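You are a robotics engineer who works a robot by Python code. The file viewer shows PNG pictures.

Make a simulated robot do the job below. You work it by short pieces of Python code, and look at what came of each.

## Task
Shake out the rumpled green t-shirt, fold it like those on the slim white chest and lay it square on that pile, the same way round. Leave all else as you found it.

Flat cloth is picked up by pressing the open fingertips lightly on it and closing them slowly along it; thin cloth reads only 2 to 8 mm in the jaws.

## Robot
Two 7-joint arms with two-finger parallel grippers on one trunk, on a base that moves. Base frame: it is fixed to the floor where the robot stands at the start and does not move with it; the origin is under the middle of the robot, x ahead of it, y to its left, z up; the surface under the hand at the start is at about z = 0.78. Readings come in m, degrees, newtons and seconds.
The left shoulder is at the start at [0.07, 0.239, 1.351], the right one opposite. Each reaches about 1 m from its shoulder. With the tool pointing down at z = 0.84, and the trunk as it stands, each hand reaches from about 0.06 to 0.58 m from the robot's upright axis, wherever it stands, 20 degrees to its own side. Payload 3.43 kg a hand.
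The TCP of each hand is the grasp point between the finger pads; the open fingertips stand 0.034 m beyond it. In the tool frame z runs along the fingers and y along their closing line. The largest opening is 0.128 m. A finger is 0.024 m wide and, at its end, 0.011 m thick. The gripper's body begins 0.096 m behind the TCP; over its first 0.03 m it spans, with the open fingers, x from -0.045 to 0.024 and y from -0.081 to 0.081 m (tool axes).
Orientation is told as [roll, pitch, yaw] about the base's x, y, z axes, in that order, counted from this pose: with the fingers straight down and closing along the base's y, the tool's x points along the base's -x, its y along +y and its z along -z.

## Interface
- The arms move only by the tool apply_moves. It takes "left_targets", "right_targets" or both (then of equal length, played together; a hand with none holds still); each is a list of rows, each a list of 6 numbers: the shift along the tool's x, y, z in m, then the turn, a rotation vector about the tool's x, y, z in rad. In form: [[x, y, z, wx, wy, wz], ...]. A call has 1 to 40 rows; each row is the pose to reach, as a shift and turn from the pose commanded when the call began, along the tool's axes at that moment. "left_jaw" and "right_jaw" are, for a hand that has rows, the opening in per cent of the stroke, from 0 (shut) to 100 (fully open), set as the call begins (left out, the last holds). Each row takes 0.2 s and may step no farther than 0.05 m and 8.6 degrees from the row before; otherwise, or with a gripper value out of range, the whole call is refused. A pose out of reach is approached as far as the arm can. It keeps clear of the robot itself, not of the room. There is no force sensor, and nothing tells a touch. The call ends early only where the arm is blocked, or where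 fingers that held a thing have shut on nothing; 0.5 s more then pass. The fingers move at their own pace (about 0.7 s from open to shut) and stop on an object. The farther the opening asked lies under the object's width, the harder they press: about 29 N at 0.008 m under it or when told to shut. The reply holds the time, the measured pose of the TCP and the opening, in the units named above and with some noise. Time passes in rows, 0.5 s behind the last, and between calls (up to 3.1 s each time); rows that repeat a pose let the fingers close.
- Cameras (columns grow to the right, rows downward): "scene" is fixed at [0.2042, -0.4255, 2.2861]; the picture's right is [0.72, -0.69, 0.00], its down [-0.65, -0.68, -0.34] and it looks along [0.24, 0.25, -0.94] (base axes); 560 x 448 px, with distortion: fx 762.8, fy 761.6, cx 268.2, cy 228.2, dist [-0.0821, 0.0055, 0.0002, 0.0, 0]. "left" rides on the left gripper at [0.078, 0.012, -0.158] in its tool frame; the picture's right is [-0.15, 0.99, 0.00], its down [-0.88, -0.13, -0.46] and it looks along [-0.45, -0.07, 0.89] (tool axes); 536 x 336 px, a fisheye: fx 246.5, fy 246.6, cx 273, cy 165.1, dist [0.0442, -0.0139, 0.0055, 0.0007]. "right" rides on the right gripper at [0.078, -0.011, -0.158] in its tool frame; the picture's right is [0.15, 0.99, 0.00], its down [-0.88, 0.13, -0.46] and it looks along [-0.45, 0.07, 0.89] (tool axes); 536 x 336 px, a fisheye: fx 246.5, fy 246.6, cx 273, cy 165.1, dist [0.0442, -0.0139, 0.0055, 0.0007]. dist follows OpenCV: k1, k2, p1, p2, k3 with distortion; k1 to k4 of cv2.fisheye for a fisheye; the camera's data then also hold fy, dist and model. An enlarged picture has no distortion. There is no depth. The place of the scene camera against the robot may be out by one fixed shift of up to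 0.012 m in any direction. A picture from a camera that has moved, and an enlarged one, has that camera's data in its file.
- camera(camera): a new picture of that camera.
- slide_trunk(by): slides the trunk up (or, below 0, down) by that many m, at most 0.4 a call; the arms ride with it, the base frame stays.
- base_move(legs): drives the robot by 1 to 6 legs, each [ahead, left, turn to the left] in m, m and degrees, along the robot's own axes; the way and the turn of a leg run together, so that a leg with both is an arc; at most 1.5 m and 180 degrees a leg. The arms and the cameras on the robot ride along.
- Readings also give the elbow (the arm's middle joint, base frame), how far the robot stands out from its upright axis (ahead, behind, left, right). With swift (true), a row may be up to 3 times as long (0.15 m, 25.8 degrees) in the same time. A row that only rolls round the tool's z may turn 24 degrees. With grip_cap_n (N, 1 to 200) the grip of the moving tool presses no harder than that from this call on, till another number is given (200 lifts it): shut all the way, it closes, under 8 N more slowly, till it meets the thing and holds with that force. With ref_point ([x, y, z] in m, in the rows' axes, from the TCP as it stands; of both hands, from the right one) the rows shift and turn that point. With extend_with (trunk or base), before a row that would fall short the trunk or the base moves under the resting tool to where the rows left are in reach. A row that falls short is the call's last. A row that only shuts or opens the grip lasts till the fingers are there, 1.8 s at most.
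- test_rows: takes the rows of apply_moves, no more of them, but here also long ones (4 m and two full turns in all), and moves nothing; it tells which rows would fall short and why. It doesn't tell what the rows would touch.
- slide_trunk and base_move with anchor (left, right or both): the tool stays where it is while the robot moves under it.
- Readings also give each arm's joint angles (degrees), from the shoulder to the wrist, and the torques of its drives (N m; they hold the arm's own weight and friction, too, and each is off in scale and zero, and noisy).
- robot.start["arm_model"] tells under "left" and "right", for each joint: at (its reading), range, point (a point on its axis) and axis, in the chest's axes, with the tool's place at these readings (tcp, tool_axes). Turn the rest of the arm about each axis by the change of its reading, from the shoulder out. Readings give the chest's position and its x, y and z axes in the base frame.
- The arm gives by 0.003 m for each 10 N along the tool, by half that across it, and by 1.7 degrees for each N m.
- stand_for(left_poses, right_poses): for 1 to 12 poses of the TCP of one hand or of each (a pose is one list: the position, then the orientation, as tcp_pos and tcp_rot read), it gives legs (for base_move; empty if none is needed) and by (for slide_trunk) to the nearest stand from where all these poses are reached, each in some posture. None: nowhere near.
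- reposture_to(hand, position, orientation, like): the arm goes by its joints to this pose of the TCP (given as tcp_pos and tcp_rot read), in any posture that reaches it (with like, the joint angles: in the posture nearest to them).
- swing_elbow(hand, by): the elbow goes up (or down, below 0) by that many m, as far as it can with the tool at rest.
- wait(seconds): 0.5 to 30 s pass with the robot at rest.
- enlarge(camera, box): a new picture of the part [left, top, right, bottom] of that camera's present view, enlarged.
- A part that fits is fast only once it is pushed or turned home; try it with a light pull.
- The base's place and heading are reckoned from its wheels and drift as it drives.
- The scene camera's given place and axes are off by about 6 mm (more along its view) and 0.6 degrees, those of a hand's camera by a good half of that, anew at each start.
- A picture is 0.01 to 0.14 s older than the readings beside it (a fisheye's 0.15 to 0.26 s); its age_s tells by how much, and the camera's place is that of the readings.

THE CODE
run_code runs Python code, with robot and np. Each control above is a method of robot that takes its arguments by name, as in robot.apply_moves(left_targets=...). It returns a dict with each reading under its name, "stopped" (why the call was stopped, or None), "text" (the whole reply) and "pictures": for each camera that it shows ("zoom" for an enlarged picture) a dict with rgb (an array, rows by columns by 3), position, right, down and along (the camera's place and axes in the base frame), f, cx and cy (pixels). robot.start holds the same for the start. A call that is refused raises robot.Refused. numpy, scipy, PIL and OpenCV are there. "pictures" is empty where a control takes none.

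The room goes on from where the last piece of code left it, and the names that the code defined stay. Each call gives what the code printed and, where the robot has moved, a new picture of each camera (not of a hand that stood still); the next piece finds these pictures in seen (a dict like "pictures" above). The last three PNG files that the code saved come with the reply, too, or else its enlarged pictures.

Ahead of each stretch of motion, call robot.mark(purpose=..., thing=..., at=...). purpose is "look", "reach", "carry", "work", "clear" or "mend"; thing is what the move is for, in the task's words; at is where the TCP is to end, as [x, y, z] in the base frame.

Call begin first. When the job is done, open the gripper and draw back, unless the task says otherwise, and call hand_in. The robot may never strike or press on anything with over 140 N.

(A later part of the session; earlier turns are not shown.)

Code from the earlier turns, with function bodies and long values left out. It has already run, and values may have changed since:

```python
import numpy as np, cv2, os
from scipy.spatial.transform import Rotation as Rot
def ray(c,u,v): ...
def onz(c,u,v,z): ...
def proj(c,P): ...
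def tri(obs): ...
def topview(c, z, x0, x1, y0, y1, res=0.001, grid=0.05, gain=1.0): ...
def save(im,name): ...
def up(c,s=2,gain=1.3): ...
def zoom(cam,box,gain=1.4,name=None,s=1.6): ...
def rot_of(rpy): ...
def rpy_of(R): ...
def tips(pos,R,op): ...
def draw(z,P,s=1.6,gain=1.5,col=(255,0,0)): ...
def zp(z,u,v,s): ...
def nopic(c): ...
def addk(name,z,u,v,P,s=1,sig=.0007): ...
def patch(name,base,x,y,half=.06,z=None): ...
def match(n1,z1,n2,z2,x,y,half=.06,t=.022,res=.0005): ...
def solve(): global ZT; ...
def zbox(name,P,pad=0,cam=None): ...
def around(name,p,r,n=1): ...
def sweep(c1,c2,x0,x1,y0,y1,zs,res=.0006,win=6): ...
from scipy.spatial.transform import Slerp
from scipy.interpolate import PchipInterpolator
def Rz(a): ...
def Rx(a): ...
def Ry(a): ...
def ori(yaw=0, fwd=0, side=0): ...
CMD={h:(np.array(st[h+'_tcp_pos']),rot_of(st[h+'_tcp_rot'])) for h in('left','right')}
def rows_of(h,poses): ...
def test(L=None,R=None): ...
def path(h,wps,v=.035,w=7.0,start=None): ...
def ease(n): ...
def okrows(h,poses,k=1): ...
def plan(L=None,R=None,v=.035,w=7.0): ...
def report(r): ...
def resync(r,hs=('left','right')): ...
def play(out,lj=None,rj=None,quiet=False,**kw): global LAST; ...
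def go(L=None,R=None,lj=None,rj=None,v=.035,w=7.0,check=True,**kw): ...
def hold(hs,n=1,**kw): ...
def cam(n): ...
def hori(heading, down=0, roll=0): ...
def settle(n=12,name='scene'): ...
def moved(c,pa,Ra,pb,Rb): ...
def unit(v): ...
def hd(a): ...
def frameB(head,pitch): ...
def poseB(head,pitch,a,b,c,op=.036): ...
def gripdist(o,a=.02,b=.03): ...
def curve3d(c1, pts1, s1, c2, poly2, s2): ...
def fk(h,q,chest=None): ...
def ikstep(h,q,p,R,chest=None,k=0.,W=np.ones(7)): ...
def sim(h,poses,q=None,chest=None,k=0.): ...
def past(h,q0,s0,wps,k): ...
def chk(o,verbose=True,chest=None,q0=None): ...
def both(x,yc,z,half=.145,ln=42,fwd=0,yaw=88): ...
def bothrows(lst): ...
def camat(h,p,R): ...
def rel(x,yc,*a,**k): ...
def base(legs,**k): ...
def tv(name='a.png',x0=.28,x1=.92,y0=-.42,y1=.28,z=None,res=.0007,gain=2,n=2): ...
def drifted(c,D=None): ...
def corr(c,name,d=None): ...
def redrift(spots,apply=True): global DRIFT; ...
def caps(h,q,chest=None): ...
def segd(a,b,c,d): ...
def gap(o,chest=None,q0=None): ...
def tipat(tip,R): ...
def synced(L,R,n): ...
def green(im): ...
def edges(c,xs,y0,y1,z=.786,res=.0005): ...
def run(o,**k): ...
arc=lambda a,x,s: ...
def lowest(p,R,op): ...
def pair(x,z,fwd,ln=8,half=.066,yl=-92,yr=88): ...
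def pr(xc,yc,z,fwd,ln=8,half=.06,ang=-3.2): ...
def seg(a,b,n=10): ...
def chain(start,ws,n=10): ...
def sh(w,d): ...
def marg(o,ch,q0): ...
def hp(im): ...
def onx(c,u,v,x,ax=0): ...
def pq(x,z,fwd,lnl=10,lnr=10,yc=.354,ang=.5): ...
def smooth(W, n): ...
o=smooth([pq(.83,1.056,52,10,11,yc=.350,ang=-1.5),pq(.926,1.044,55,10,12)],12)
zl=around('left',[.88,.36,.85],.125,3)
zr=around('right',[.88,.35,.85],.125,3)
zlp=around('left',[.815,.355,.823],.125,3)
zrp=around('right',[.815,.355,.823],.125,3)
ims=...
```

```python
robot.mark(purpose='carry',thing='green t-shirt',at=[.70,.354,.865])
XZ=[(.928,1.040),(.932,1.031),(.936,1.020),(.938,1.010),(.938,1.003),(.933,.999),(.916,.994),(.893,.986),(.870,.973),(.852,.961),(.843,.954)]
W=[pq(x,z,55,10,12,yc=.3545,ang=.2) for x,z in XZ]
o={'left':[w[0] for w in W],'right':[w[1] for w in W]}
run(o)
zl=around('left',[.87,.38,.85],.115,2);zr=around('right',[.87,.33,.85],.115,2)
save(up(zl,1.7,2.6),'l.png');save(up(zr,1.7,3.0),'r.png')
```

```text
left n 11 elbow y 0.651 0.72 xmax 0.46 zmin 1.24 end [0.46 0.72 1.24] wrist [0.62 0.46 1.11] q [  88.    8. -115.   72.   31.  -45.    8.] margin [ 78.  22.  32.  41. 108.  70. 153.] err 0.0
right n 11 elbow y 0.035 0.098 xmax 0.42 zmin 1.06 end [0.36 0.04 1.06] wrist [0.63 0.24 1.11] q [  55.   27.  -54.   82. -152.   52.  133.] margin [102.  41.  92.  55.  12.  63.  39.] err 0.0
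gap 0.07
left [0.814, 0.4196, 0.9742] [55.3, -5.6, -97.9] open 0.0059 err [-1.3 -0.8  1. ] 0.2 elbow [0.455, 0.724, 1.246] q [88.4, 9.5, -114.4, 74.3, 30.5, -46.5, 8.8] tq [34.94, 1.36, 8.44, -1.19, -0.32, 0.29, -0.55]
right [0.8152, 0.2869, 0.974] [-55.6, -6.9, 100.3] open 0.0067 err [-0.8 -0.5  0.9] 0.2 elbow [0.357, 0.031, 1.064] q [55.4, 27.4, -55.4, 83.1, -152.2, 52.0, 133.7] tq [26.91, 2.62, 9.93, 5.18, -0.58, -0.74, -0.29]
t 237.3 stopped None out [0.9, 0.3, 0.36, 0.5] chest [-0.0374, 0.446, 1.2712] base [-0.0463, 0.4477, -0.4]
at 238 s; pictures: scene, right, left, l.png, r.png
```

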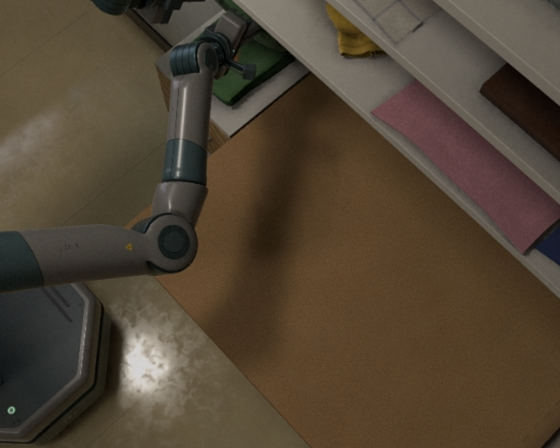

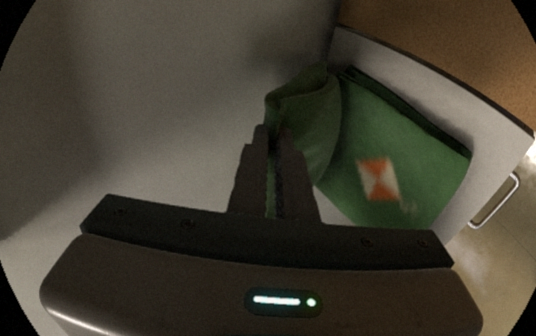

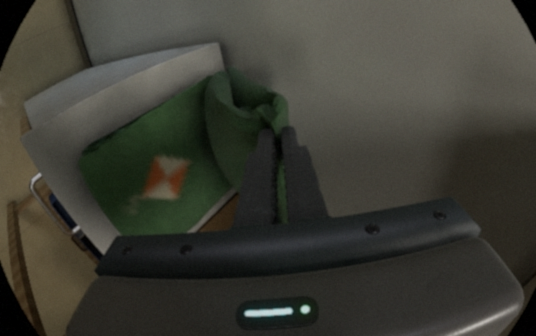

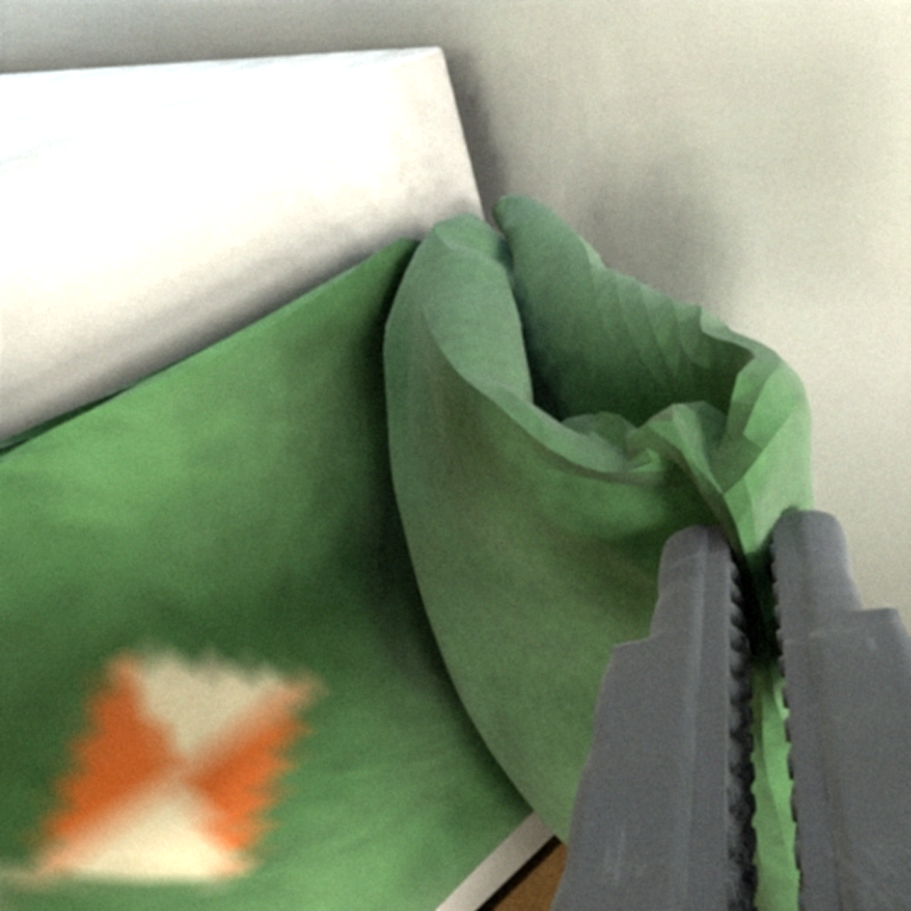

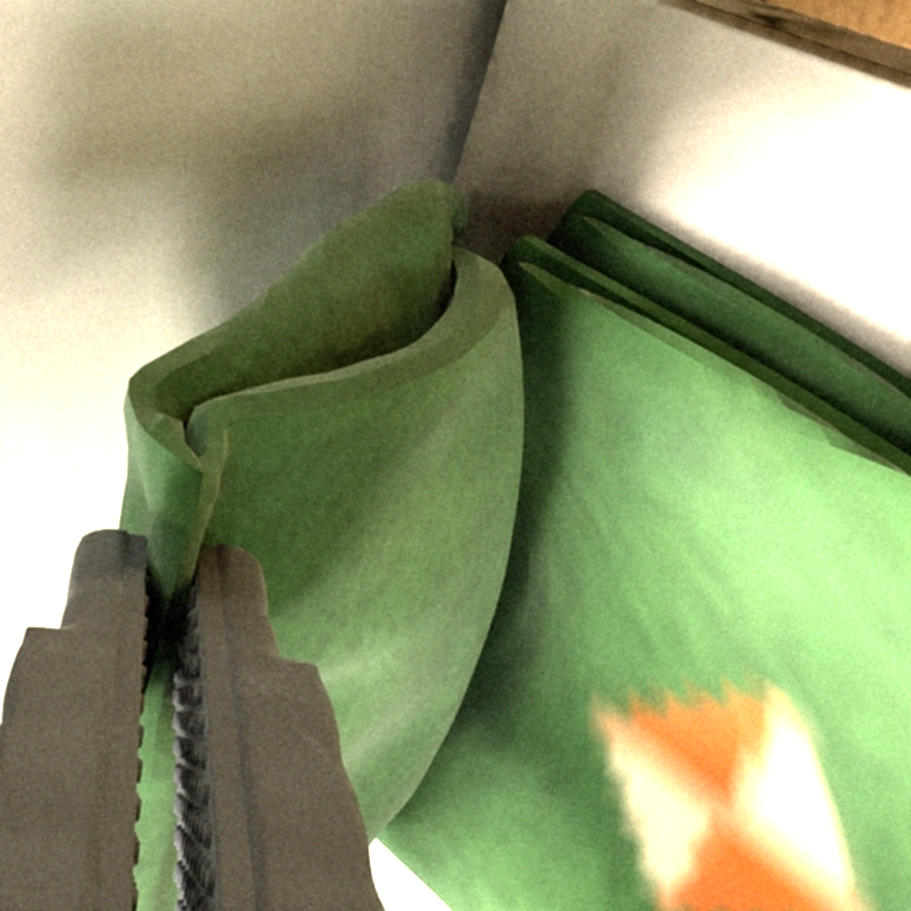

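```python
W=[pq(x,z,f,10,12,yc=.3555,ang=.2) for x,z,f in[(.815,.932,54),(.785,.903,52.5),(.757,.875,50.5),(.738,.855,49),(.729,.845,48)]]
o=smooth(W,11)
run(o)
zl=around('left',[.80,.38,.83],.125,2);zr=around('right',[.80,.33,.83],.125,2)
save(up(zl,1.7,2.4),'l.png');save(up(zr,1.7,2.6),'r.png')
zs=around('scene',[.80,.35,.83],.14,2)
ims=[topview(z,.832,.66,.98,.21,.50,.0006,.02,g) for z,g in((zl,2.2),(zr,2.4),(zs,2.2))]
save(np.hstack(ims),'a.png')
```

```text
left n 11 elbow y 0.721 0.745 xmax 0.45 zmin 1.19 end [0.44 0.74 1.19] wrist [0.53 0.46 1.02] q [  80.   12. -116.   86.   24.  -55.   17.] margin [ 82.  31.  31.  58. 133.  60. 155.] err 0.0
right n 11 elbow y -0.0 0.033 xmax 0.36 zmin 1.01 end [ 0.29 -0.    1.01] wrist [0.53 0.24 1.02] q [  42.   33.  -56.   96. -158.   56.  142.] margin [108.  51.  91.  48.   6.  59.  30.] err 0.0
gap 0.07
left [0.7038, 0.4199, 0.8683] [48.5, -6.6, -97.3] open 0.0059 err [-0.1 -1.1  0.9] 0.1 elbow [0.445, 0.747, 1.189] q [80.6, 12.5, -115.9, 87.9, 23.1, -55.6, 17.8] tq [31.51, 1.2, 8.48, 1.1, -0.28, 0.32, -0.55]
right [0.7039, 0.2882, 0.8679] [-48.8, -8.0, 99.0] open 0.0067 err [-0.6  0.2  0.6] 0.3 elbow [0.289, 0.001, 1.004] q [41.9, 32.0, -55.7, 96.7, -158.9, 56.7, 141.3] tq [21.64, 3.86, 9.29, 6.15, -0.56, -0.56, -0.19]
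t 245.1 stopped None out [0.79, 0.3, 0.38, 0.53] chest [-0.0382, 0.446, 1.272] base [-0.0464, 0.4477, -0.4]
at 245 s; pictures: scene, right, left, l.png, r.png, a.png
```

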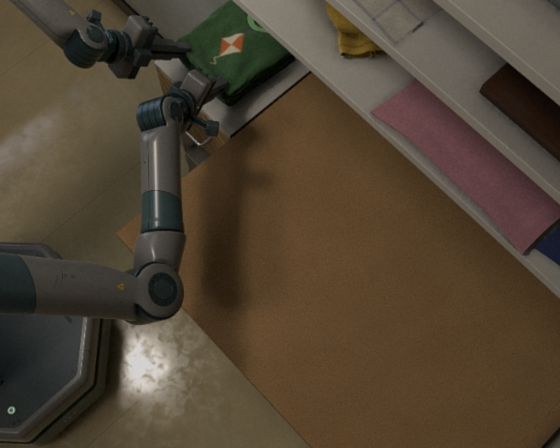

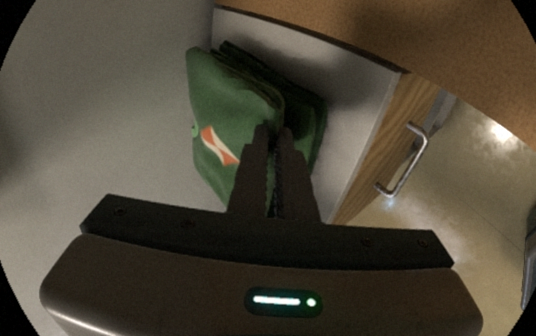

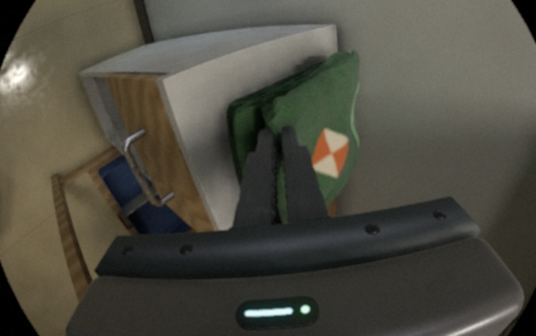

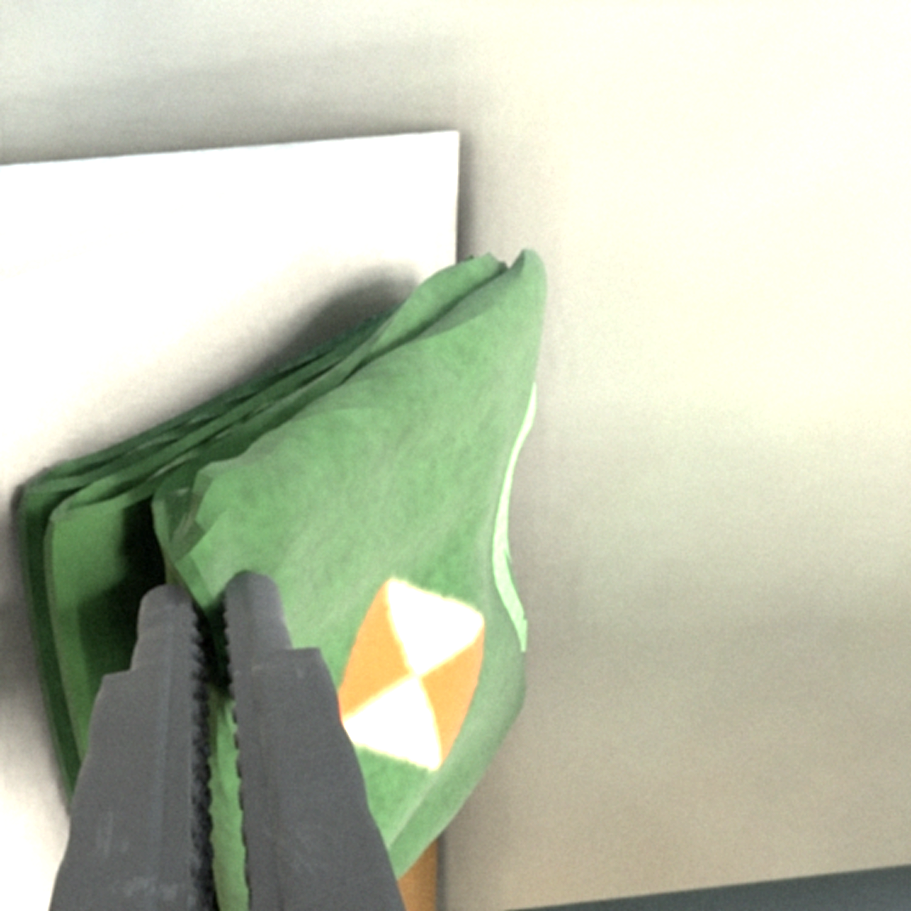

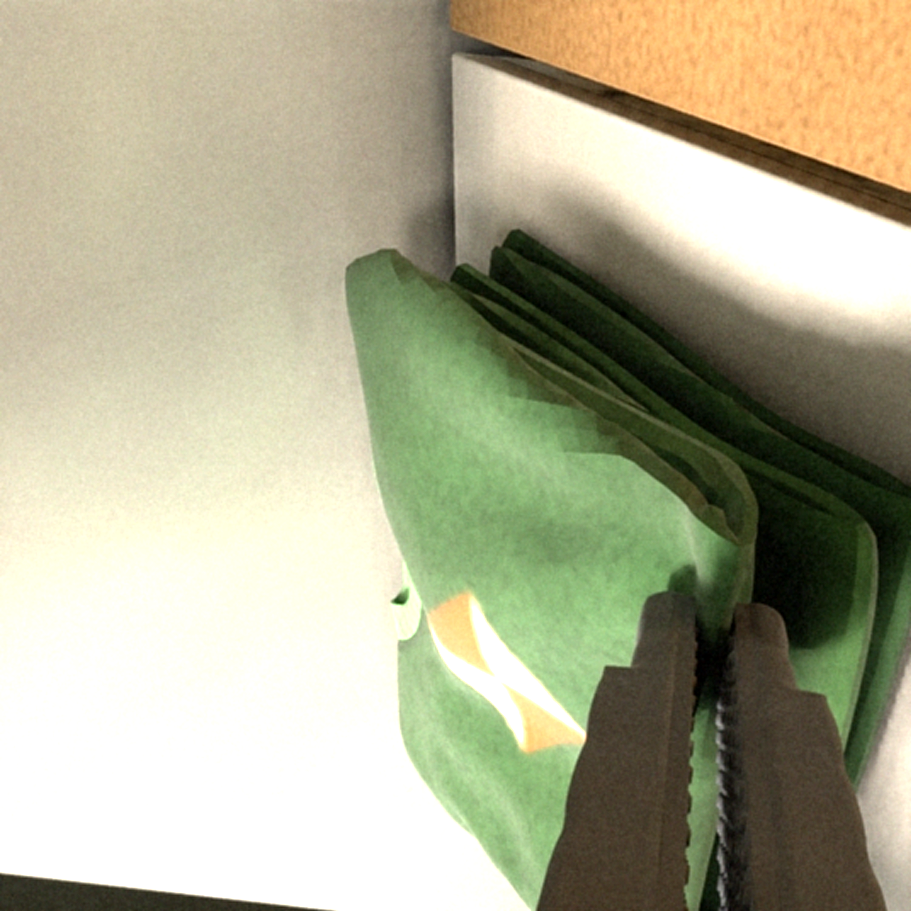

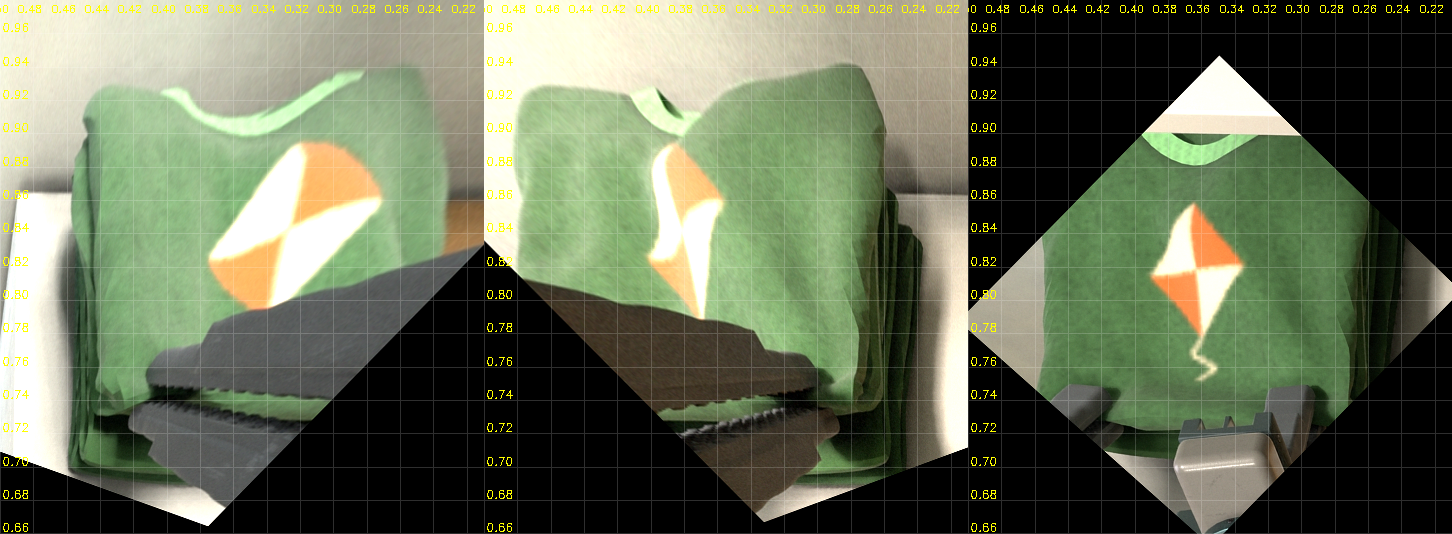

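```python
save(up(zs,1.7,2.2),'s.png')
print('kite',tri([zp(zl,415,675,1.7),zp(zr,492,678,1.7)]))
print('kite L',tri([zp(zl,390,578,1.7),zp(zr,524,751,1.7)]))
print('kite R',tri([zp(zl,438,768,1.7),zp(zr,470,592,1.7)]))
print('tipL',tri([zp(zl,535,385,1.7),zp(zr,398,638,1.7)]))
print('shL',tri([zp(zl,538,255,1.7),zp(zr,405,748,1.7)]))
print('shR',tri([zp(zl,523,708,1.7),zp(zr,348,268,1.7)]))
print('hemL',[onz(*zp(zl,490,254,1.7),z).round(3) for z in(.82,.826)])
print('pile nose R',onz(*zp(zr,872,528,1.7),.815).round(3),'pile nose L',onz(*zp(zl,48,520,1.7),.815).round(3))
print('nose R',[onz(*zp(zr,750,505,1.7),z).round(3) for z in(.832,.84)],'nose L',[onz(*zp(zl,153,500,1.7),z).round(3) for z in(.832,.84)])
```

```text
kite (array([0.8103, 0.3542, 0.8512]), array([0.001, 0.001]))
kite L (array([0.8091, 0.3863, 0.842 ]), array([0.0006, 0.0006]))
kite R (array([0.8089, 0.3211, 0.8594]), array([0.0002, 0.0002]))
tipL (array([0.9151, 0.4064, 0.8359]), array([0.0006, 0.0006]))
shL (array([0.8998, 0.4512, 0.8418]), array([0.0009, 0.0009]))
shR (array([0.916 , 0.2677, 0.8415]), array([0.0004, 0.0004]))
hemL [array([0.911, 0.449, 0.82 ]), array([0.898, 0.452, 0.826])]
pile nose R [0.716 0.267 0.815] pile nose L [0.716 0.442 0.815]
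nose R [array([0.737, 0.268, 0.832]), array([0.729, 0.263, 0.84 ])] nose L [array([0.732, 0.442, 0.832]), array([0.724, 0.447, 0.84 ])]
at 245 s; pictures: s.png
```

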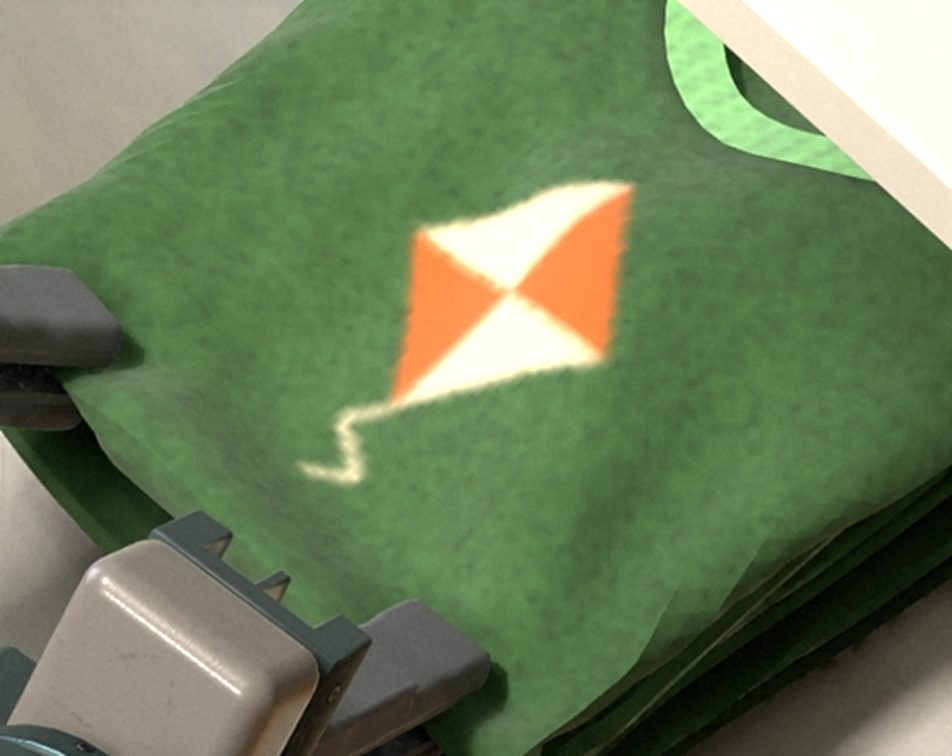

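```python
zl=around('left',[.82,.36,.84],.10,4);zr=around('right',[.82,.34,.84],.10,4);zs=around('scene',[.81,.35,.84],.11,4)
zls=around('left',[.81,.445,.825],.085,3);zrs=around('right',[.81,.265,.825],.085,3)
save(up(zls,1.7,2.4),'l.png');save(up(zrs,1.7,3.2),'r.png')
```

```text
at 245 s; pictures: l.png, r.png
```

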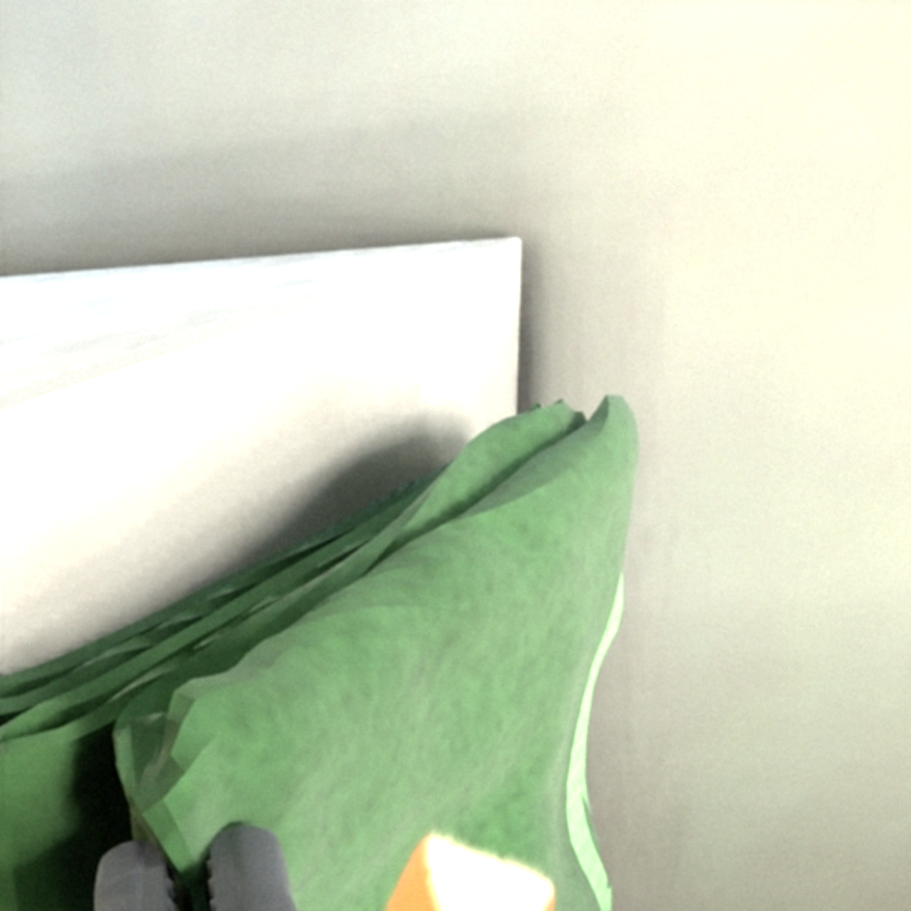

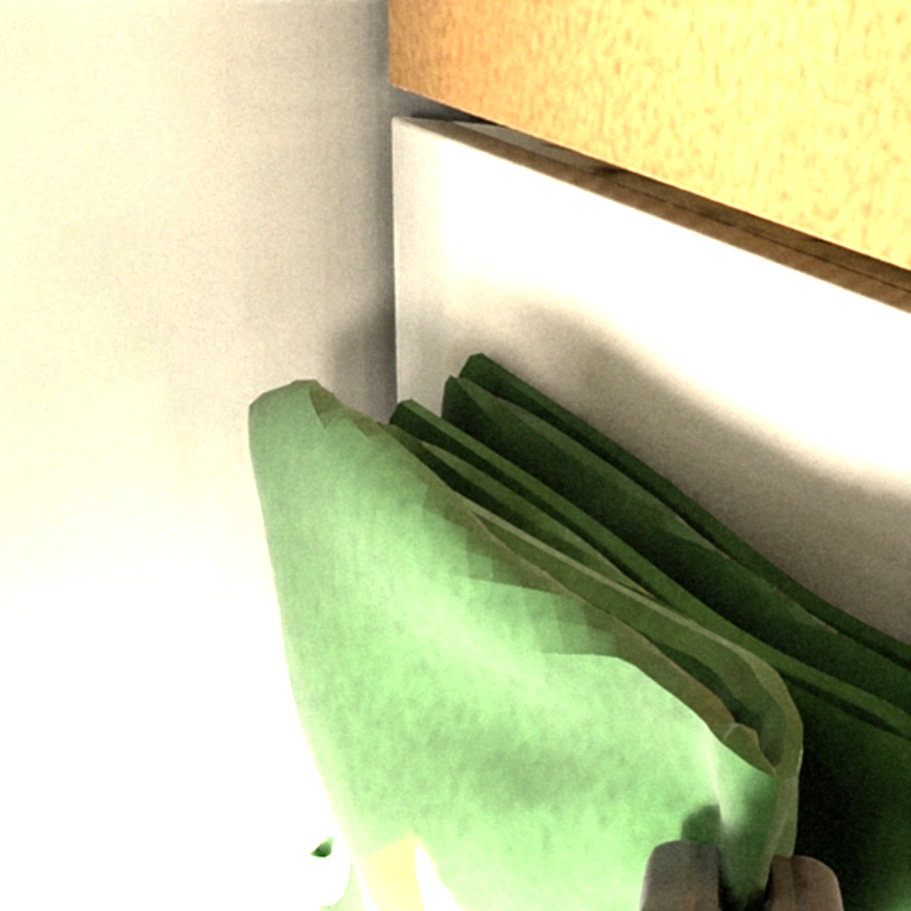

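```python
def hmap(pairs,x0,x1,y0,y1,zs,res=.0006,win=9):
    sc=[]
    for z in zs:
        s=0
        for c1,c2 in pairs:
            a=np.clip(hp(topview(c1,z,x0,x1,y0,y1,res,0)),-.03,.03);b=np.clip(hp(topview(c2,z,x0,x1,y0,y1,res,0)),-.03,.03)
            G=lambda q:cv2.GaussianBlur(q,(0,0),win)
            s=s+G(a*b)/np.sqrt(G(a*a)*G(b*b)+1e-12)
        sc.append(s/len(pairs))
    sc=np.array(sc);return np.array(zs)[sc.argmax(0)],sc.max(0)
def table(Z,C,x1,y1,res,st=.015,thr=.3):
    k=int(round(st/res))
    print('      '+' '.join('%4d'%round((y1-j*res)*1000) for j in range(0,Z.shape[1],k)))
    for i in range(0,Z.shape[0],k):
        print('%.3f '%(x1-i*res)+' '.join(('%4d'%round(Z[i,j]*1000) if C[i,j]>thr else '   .') for j in range(0,Z.shape[1],k)))
for pairs in([(zs,zl)],[(zs,zr)]):
    Z,C=hmap(pairs,.72,.915,.26,.45,np.arange(.82,.875,.001));table(Z,C,.915,.45,.0006,thr=.4)
```

```text
450  435  420  405  390  375  360  345  330  315  300  285  270
0.915    .    .    .    .    .  824    .  845    .  828    .    .    .
0.900    .    .    .    .    .    .  832  832    .  832  834    .    .
0.885    .    .    .    .  824  841  842  844  849  825  837  836    .
0.870    .    .    .    .    .  834  844  846  850  838  837  837    .
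0.855    .    .    .    .    .  845  853    .    .    .    .  829  835
0.840    .  830  871  849    .  849  855  820  872    .  821    .    .
0.825  857    .  848    .  844  845  854  856  860    .  859    .  847
0.810  868    .  848  847  842  841  848  854  859  859  854  841  849
0.795  872    .  848  838  841  840  846  849  857  858    .    .  830
0.780  869  835    .  848  857  856    .  849    .    .    .  830  830
0.765    .  875  848    .    .    .    .    .    .  834  831  830  830
0.750    .    .  872  871  823  862    .  837  820  832  831  831    .
0.735    .    .  820  822  827  826  842  839  866  832  831    .    .
0.720    .    .  820  825  829  846  845  844  832  832  832    .    .
       450  435  420  405  390  375  360  345  330  315  300  285  270
0.915    .    .    .    .  823    .  836  845  875  873    .    .    .
0.900    .    .    .  830    .    .    .  856  852  875    .    .    .
0.885    .    .  825  831    .  841  851  849  850    .    .    .    .
0.870    .    .  838  854    .  859  844  848  850    .  820  856    .
0.855    .  847  849  859  855  834  853  853  835  855  852  835    .
0.840  831  847  848  849  870  830  855  854  855  856  849  849  841
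0.825  856    .  863  848  844  846  833  857  858  856  823  848  843
0.810  820  847    .  847  842  842  820  856  875  859  847  846  848
0.795    .  844  870  829  820  843  847  865  857  858  846  846  848
0.780    .    .    .  852    .    .  856  848  853  855  853  846  864
0.765    .    .    .    .    .    .    .  845    .    .  854  870    .
0.750    .    .    .    .  847  862  831    .    .  832  854    .    .
0.735    .    .    .    .    .    .  834  838  839    .    .    .    .
0.720    .    .    .    .    .    .  833  836  822  820  866    .    .
at 245 s; pictures: none, as the robot has not moved
```

```python
W=[pq(x,z,48,10,12,yc=.3555,ang=.2) for x,z in[(.727,.843),(.724,.840),(.722,.838)]]
run({'left':[w[0] for w in W],'right':[w[1] for w in W]},quiet=True)
robot.mark(purpose='clear',thing='green t-shirt',at=[.635,.355,.905])
w=pq(.722,.838,48,10,12,yc=.3555,ang=.2)
W=[pq(x,z,f,10,12,yc=.3555,ang=.2) for x,z,f in[(.708,.844,47),(.690,.855,45),(.660,.880,42)]]
o=smooth(W,8);o={'left':[w[0]]*2+o['left'],'right':[w[1]]*2+o['right']}
run(o,lj=.026,rj=.026)
zl=around('left',[.80,.38,.83],.125,2);zr=around('right',[.80,.33,.83],.125,2)
save(up(zl,1.7,2.4),'l.png');save(up(zr,1.7,2.6),'r.png')
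zs=around('scene',[.80,.35,.83],.15,3);save(up(zs,1.7,2.2),'s.png')
```

```text
left n 3 elbow y 0.745 0.745 xmax 0.44 zmin 1.18 end [0.44 0.75 1.18] wrist [0.52 0.46 1.02] q [  79.   12. -116.   87.   22.  -55.   18.] margin [ 90.  35.  31.  57. 141.  60. 154.] err 0.0
right n 3 elbow y 0.0 0.001 xmax 0.29 zmin 1.0 end [0.29 0.   1.  ] wrist [0.53 0.24 1.01] q [  41.   33.  -56.   96. -159.   56.  142.] margin [107.  55.  91.  48.   5.  59.  30.] err 0.0
gap 0.07
left n 10 elbow y 0.746 0.765 xmax 0.45 zmin 1.18 end [0.45 0.77 1.22] wrist [0.48 0.46 1.08] q [  85.   14. -115.  101.   32.  -62.   18.] margin [ 85.  35.  31.  43. 132.  53. 154.] err 0.0
right n 10 elbow y -0.029 -0.002 xmax 0.29 zmin 1.0 end [ 0.28 -0.03  1.02] wrist [0.48 0.24 1.08] q [  43.   37.  -56.  110. -152.   69.  145.] margin [107.  56.  90.  34.   5.  46.  27.] err 0.0
gap 0.07
left [0.6372, 0.42, 0.9054] [42.5, -7.5, -96.6] open 0.0259 err [-0.2 -0.8  0.5] 0.1 elbow [0.447, 0.767, 1.224] q [85.5, 15.2, -114.8, 102.1, 31.3, -63.0, 18.7] tq [31.06, 1.87, 8.08, 1.58, -0.52, 0.12, -0.52]
right [0.637, 0.288, 0.9059] [-42.6, -9.1, 98.0] open 0.0255 err [-1.   0.2  1.2] 0.4 elbow [0.28, -0.028, 1.018] q [42.6, 36.4, -55.2, 110.9, -152.5, 70.2, 145.3] tq [20.18, 4.62, 9.96, 5.31, -0.53, -0.45, -0.15]
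t 249.3 stopped None out [0.72, 0.3, 0.39, 0.56] chest [-0.0385, 0.4459, 1.2705] base [-0.0463, 0.4477, -0.4]
at 249 s; pictures: scene, right, left, l.png, r.png, s.png
```

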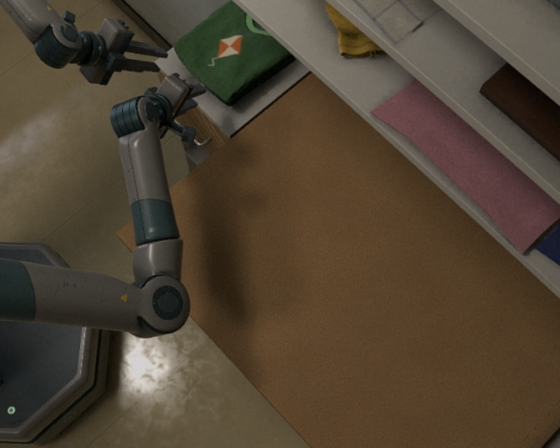

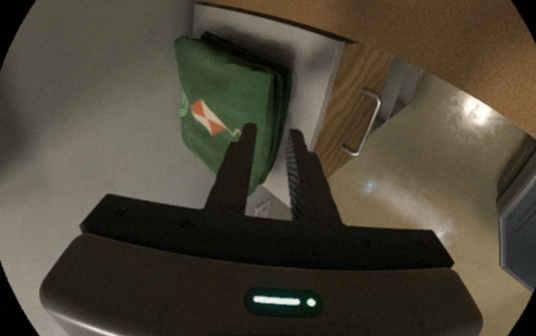

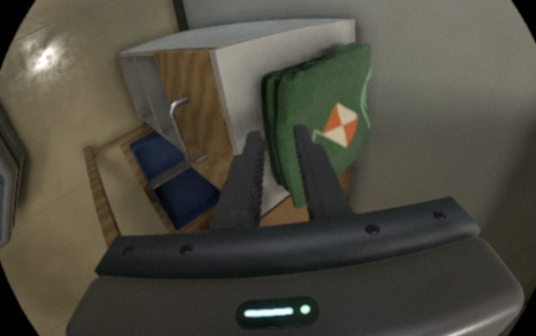

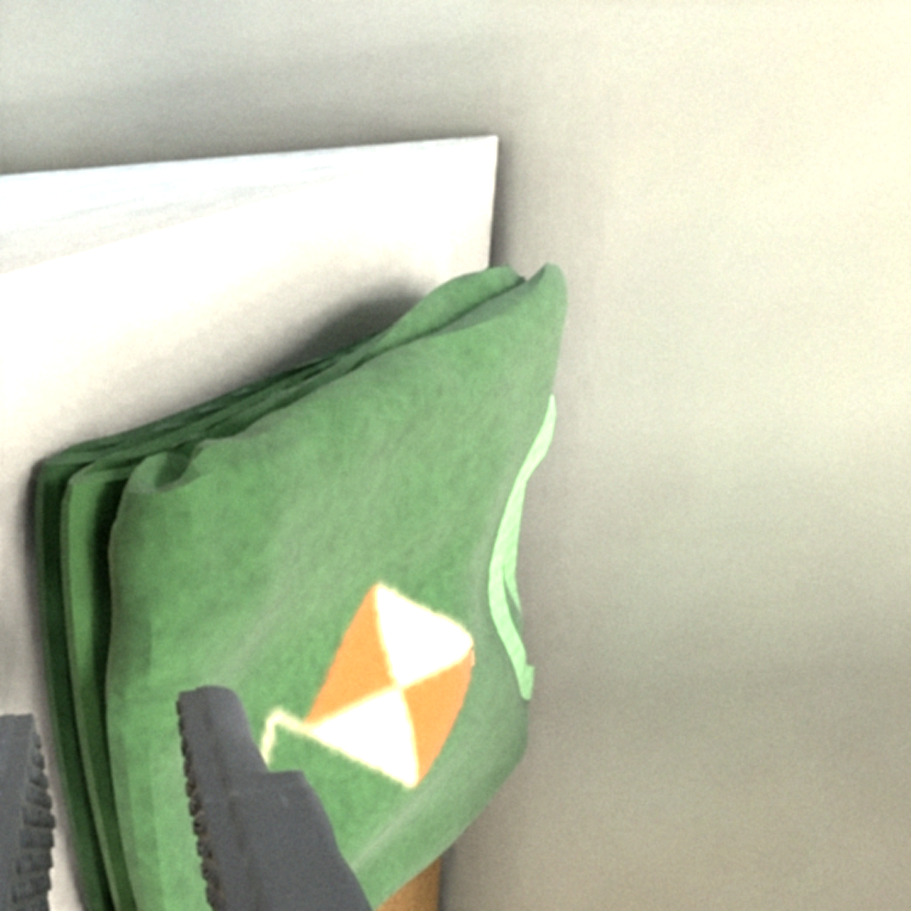

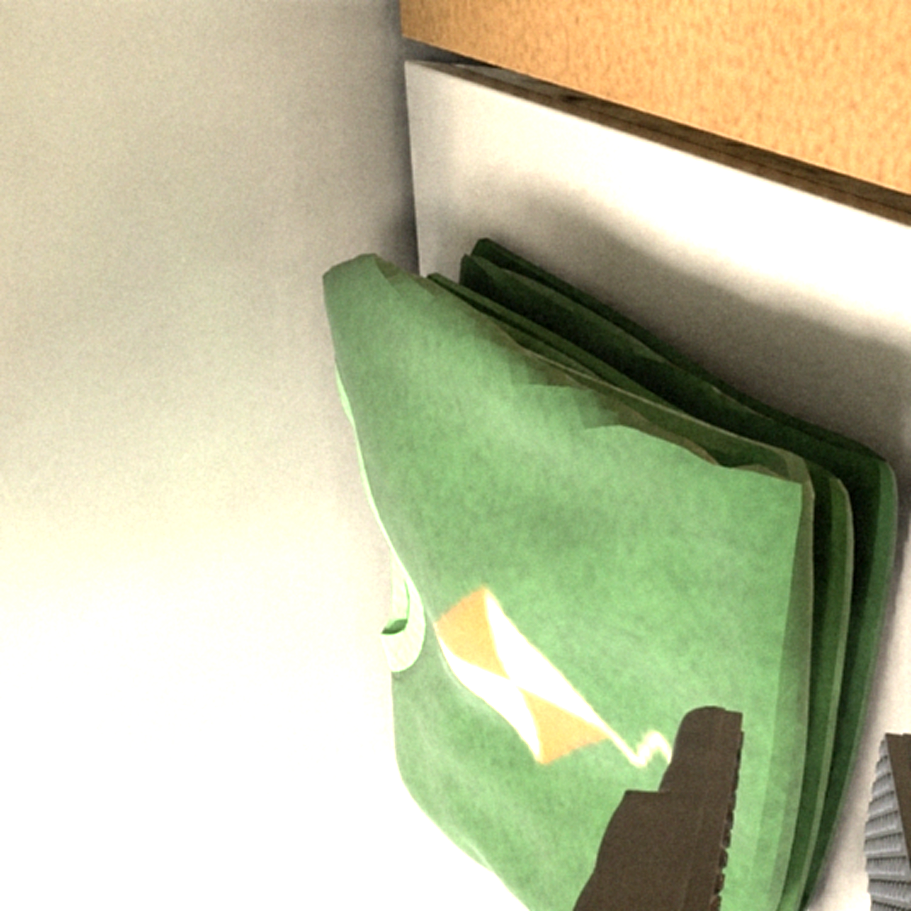

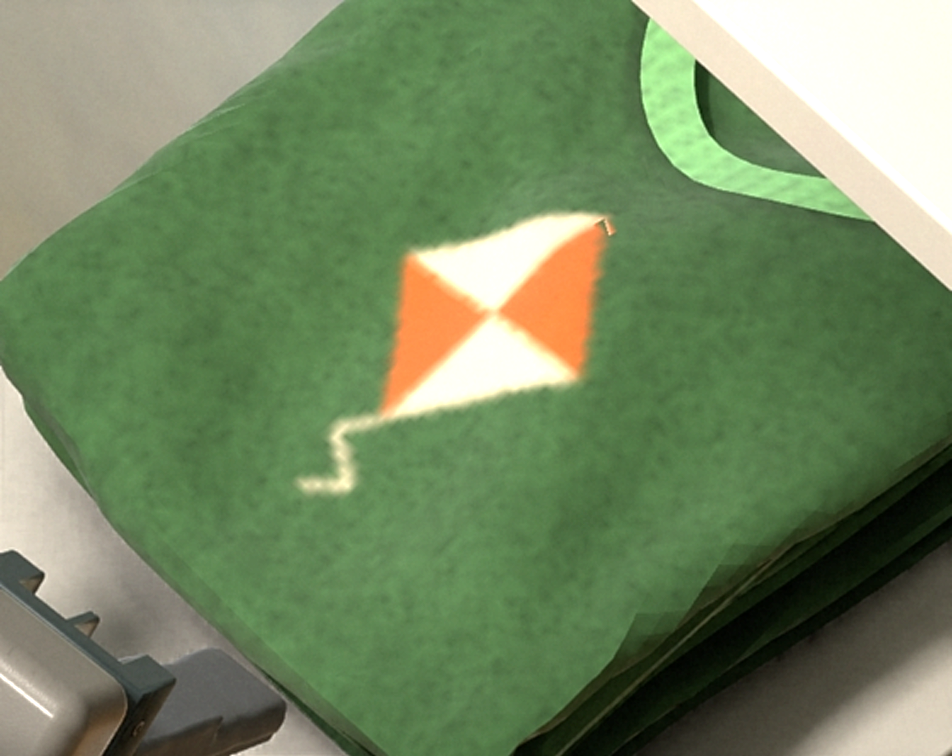

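```python
def T3(n,*o):
    p,e=tri(list(o));print(n,p,e.max());return p
L=lambda u,v:zp(zl,u,v,1.7);Rr=lambda u,v:zp(zr,u,v,1.7);Sx=lambda u,v:zp(zs,u,v,1.7)
T3('kite',L(399,686),Rr(513,684),Sx(493,313))
T3('kite L',L(378,583),Rr(543,763),Sx(408,253))
T3('kite R',L(416,786),Rr(486,588),Sx(580,381))
T3('kite top',L(472,645),Sx(606,218))
T3('kite bot',L(306,725),Rr(610,738),Sx(383,416))
T3('tipL',L(552,397),Rr(391,670))
T3('tipR',L(531,697),Rr(335,372))
T3('shL',L(558,270),Rr(402,778))
T3('shR',L(525,752),Rr(324,273))
zs2=around('scene',[.80,.35,.83],.17,4);zl2=around('left',[.81,.355,.835],.12,4);zr2=around('right',[.81,.355,.835],.12,4)
q=tv(None,x0=.66,x1=.95,y0=.21,y1=.50,z=.835,n=3)
save(topview(q,.835,.66,.95,.21,.50,.0004,.02,2.2),'a.png')
for pairs in([(zs2,zl2)],[(zs2,zr2)]):
    Z,C=hmap(pairs,.71,.905,.26,.45,np.arange(.82,.875,.001));table(Z,C,.905,.45,.0006,thr=.4)
save(up(zs2,1.8,2.4),'s.png')
```

```text
kite [0.8049 0.3536 0.85  ] 0.0007
kite L [0.8049 0.3858 0.841 ] 0.0016
kite R [0.8037 0.3201 0.8583] 0.0004
kite top [0.8424 0.3519 0.8531] 0.0002
kite bot [0.7683 0.3558 0.8421] 0.0017
tipL [0.9165 0.4067 0.8333] 0.0008
tipR [0.9138 0.2943 0.8406] 0.0001
shL [0.9025 0.4483 0.8394] 0.0009
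shR [0.917  0.2663 0.8389] 0.0005
       450  435  420  405  390  375  360  345  330  315  300  285  270
0.905    .  823    .  841  856  821  843  824    .  849  851    .  836
0.890    .  830    .  839  838  839  844  846  848  848  852  853  822
0.875  853  836    .  867  839  840  841  843  849  852  854  833  831
0.860  828    .  874    .    .    .  843  871  854  854    .    .  831
0.845  827    .  849  849    .    .  852  856  856    .  852    .  829
0.830    .  852  849  848    .  847  855  857  859    .    .  847  830
0.815    .  870  847  847  844  844  853  854  859  858    .  837  830
0.800  823    .  848  845  841  841  847  850  857  867    .  858  866
0.785    .    .  848    .  840  840    .  847  853  871    .    .  858
0.770    .    .  842  846  840  838  842  844  875  872    .    .  841
0.755    .  872    .  839    .  837  838  874    .    .    .    .    .
0.740    .  826  853    .  875    .    .    .    .    .  850    .    .
0.725    .  822  849  848    .    .    .    .    .    .    .    .    .
0.710  829    .  823  841  842  823  825  824  841  820  820    .    .
       450  435  420  405  390  375  360  345  330  315  300  285  270
0.905    .  832    .  844  840  843  832  851  850  851  852  852  855
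0.890  820  845    .  844  837  836    .  833    .  847  847  851  853
0.875  841  842  858    .  839  839  841  846  849  849  850  848  820
0.860  842  843  848  847  840  823    .  871    .  853  852  848  823
0.845  848  850  848  848  847  823  853  853    .  855  852  848  847
0.830  849  850  848  848  845  851  853  855  858  856  850  847  848
0.815  848  849  847  846  843  842  850  856  857  855  850  846  848
0.800  849  850  847  845  841  840  844  850  857  857  851  845  847
0.785    .  820    .  845  841  838  845  849  852  855  851  845  846
0.770  827    .    .    .    .    .  841  844  851  852  851  845  846
0.755  826  828  875    .    .  820    .  839  842  847  848  847  836
0.740    .    .    .  848  862  861    .  832  860  842  845  846  847
0.725    .    .    .  852    .  837    .    .    .    .  843  844  845
0.710    .    .  829  836    .  820  820  842  820  820  822  844  842
at 249 s; pictures: a.png, s.png
```

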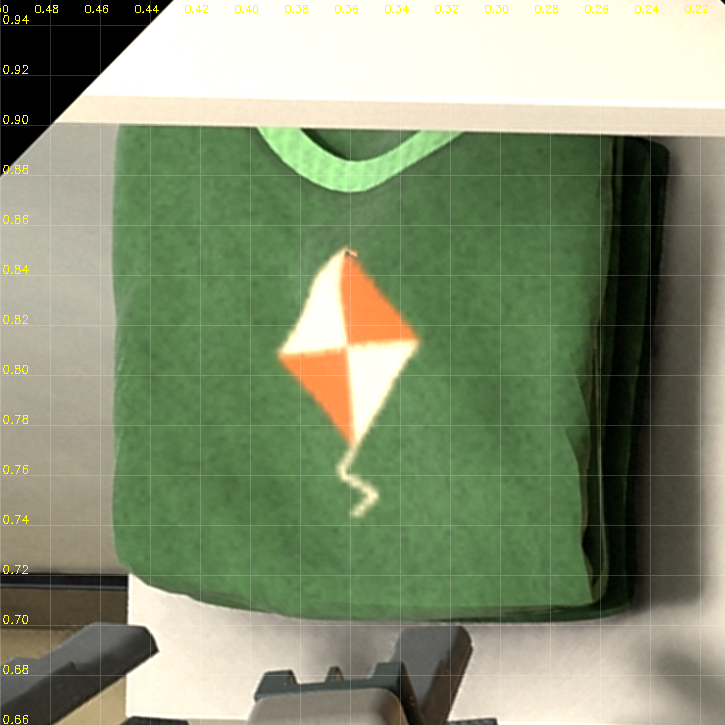

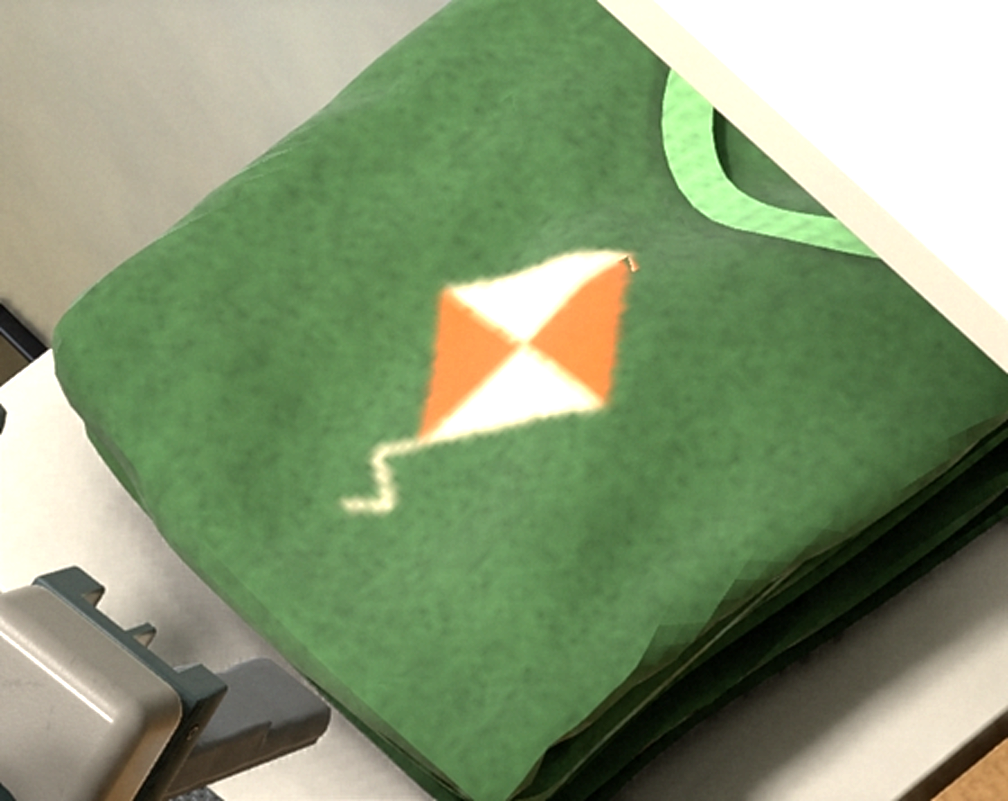

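```python
robot.mark(purpose='clear',thing='green t-shirt',at=[.555,.355,.975])
W=[pq(.615,.91,35,10,12,yc=.3555,ang=.2),pq(.57,.945,27,10,12,yc=.3555,ang=.2)]
o=smooth(W,7)
run(o,lj=.09,rj=.09,grip_cap_n=200)
s0=robot.start['pictures']['scene']['rgb'];s1=robot.camera(camera='scene')['pictures']['scene']['rgb']
save(np.clip(cv2.resize(np.hstack([s0,s1]),None,fx=1.4,fy=1.4,interpolation=cv2.INTER_CUBIC)*1.5,0,255).astype(np.uint8),'a.png')
zl=around('left',[.81,.355,.82],.14,3);zr=around('right',[.81,.355,.82],.14,3)
save(np.hstack([up(zl,1.4,2.2),up(zr,1.4,2.4)]),'l.png')
zs=around('scene',[.80,.35,.83],.19,4);save(up(zs,1.7,2.2),'s.png')
```

```text
left n 7 elbow y 0.765 0.781 xmax 0.45 zmin 1.23 end [0.44 0.78 1.29] wrist [0.45 0.46 1.18] q [  94.   17. -110.  112.   57.  -66.   14.] margin [ 76.  37.  32.  32. 107.  49. 154.] err 0.0
right n 7 elbow y -0.042 -0.029 xmax 0.3 zmin 1.02 end [ 0.3  -0.04  1.06] wrist [0.45 0.24 1.18] q [  49.   39.  -52.  122. -132.   91.  151.] margin [108.  60.  92.  22.  13.  24.  21.] err 0.0
gap 0.07
left [0.5541, 0.4192, 0.9761] [27.3, -8.6, -94.5] open 0.0907 err [-0.5 -1.3  1.3] 0.3 elbow [0.446, 0.78, 1.296] q [94.9, 17.1, -110.0, 113.4, 56.4, -66.7, 15.2] tq [30.34, 0.8, 8.99, 0.58, -0.26, 0.22, -0.5]
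right [0.5545, 0.2877, 0.9754] [-27.8, -10.7, 95.6] open 0.0895 err [-0.6  0.2  0.8] 0.3 elbow [0.303, -0.042, 1.06] q [49.7, 38.6, -52.3, 123.0, -132.2, 91.1, 151.5] tq [19.99, 3.31, 9.34, 3.73, -0.55, -0.45, -0.2]
t 251.7 stopped None out [0.67, 0.3, 0.41, 0.57] chest [-0.0386, 0.4459, 1.2712] base [-0.0463, 0.4477, -0.4]
at 252 s; pictures: scene, right, left, a.png, l.png, s.png
```

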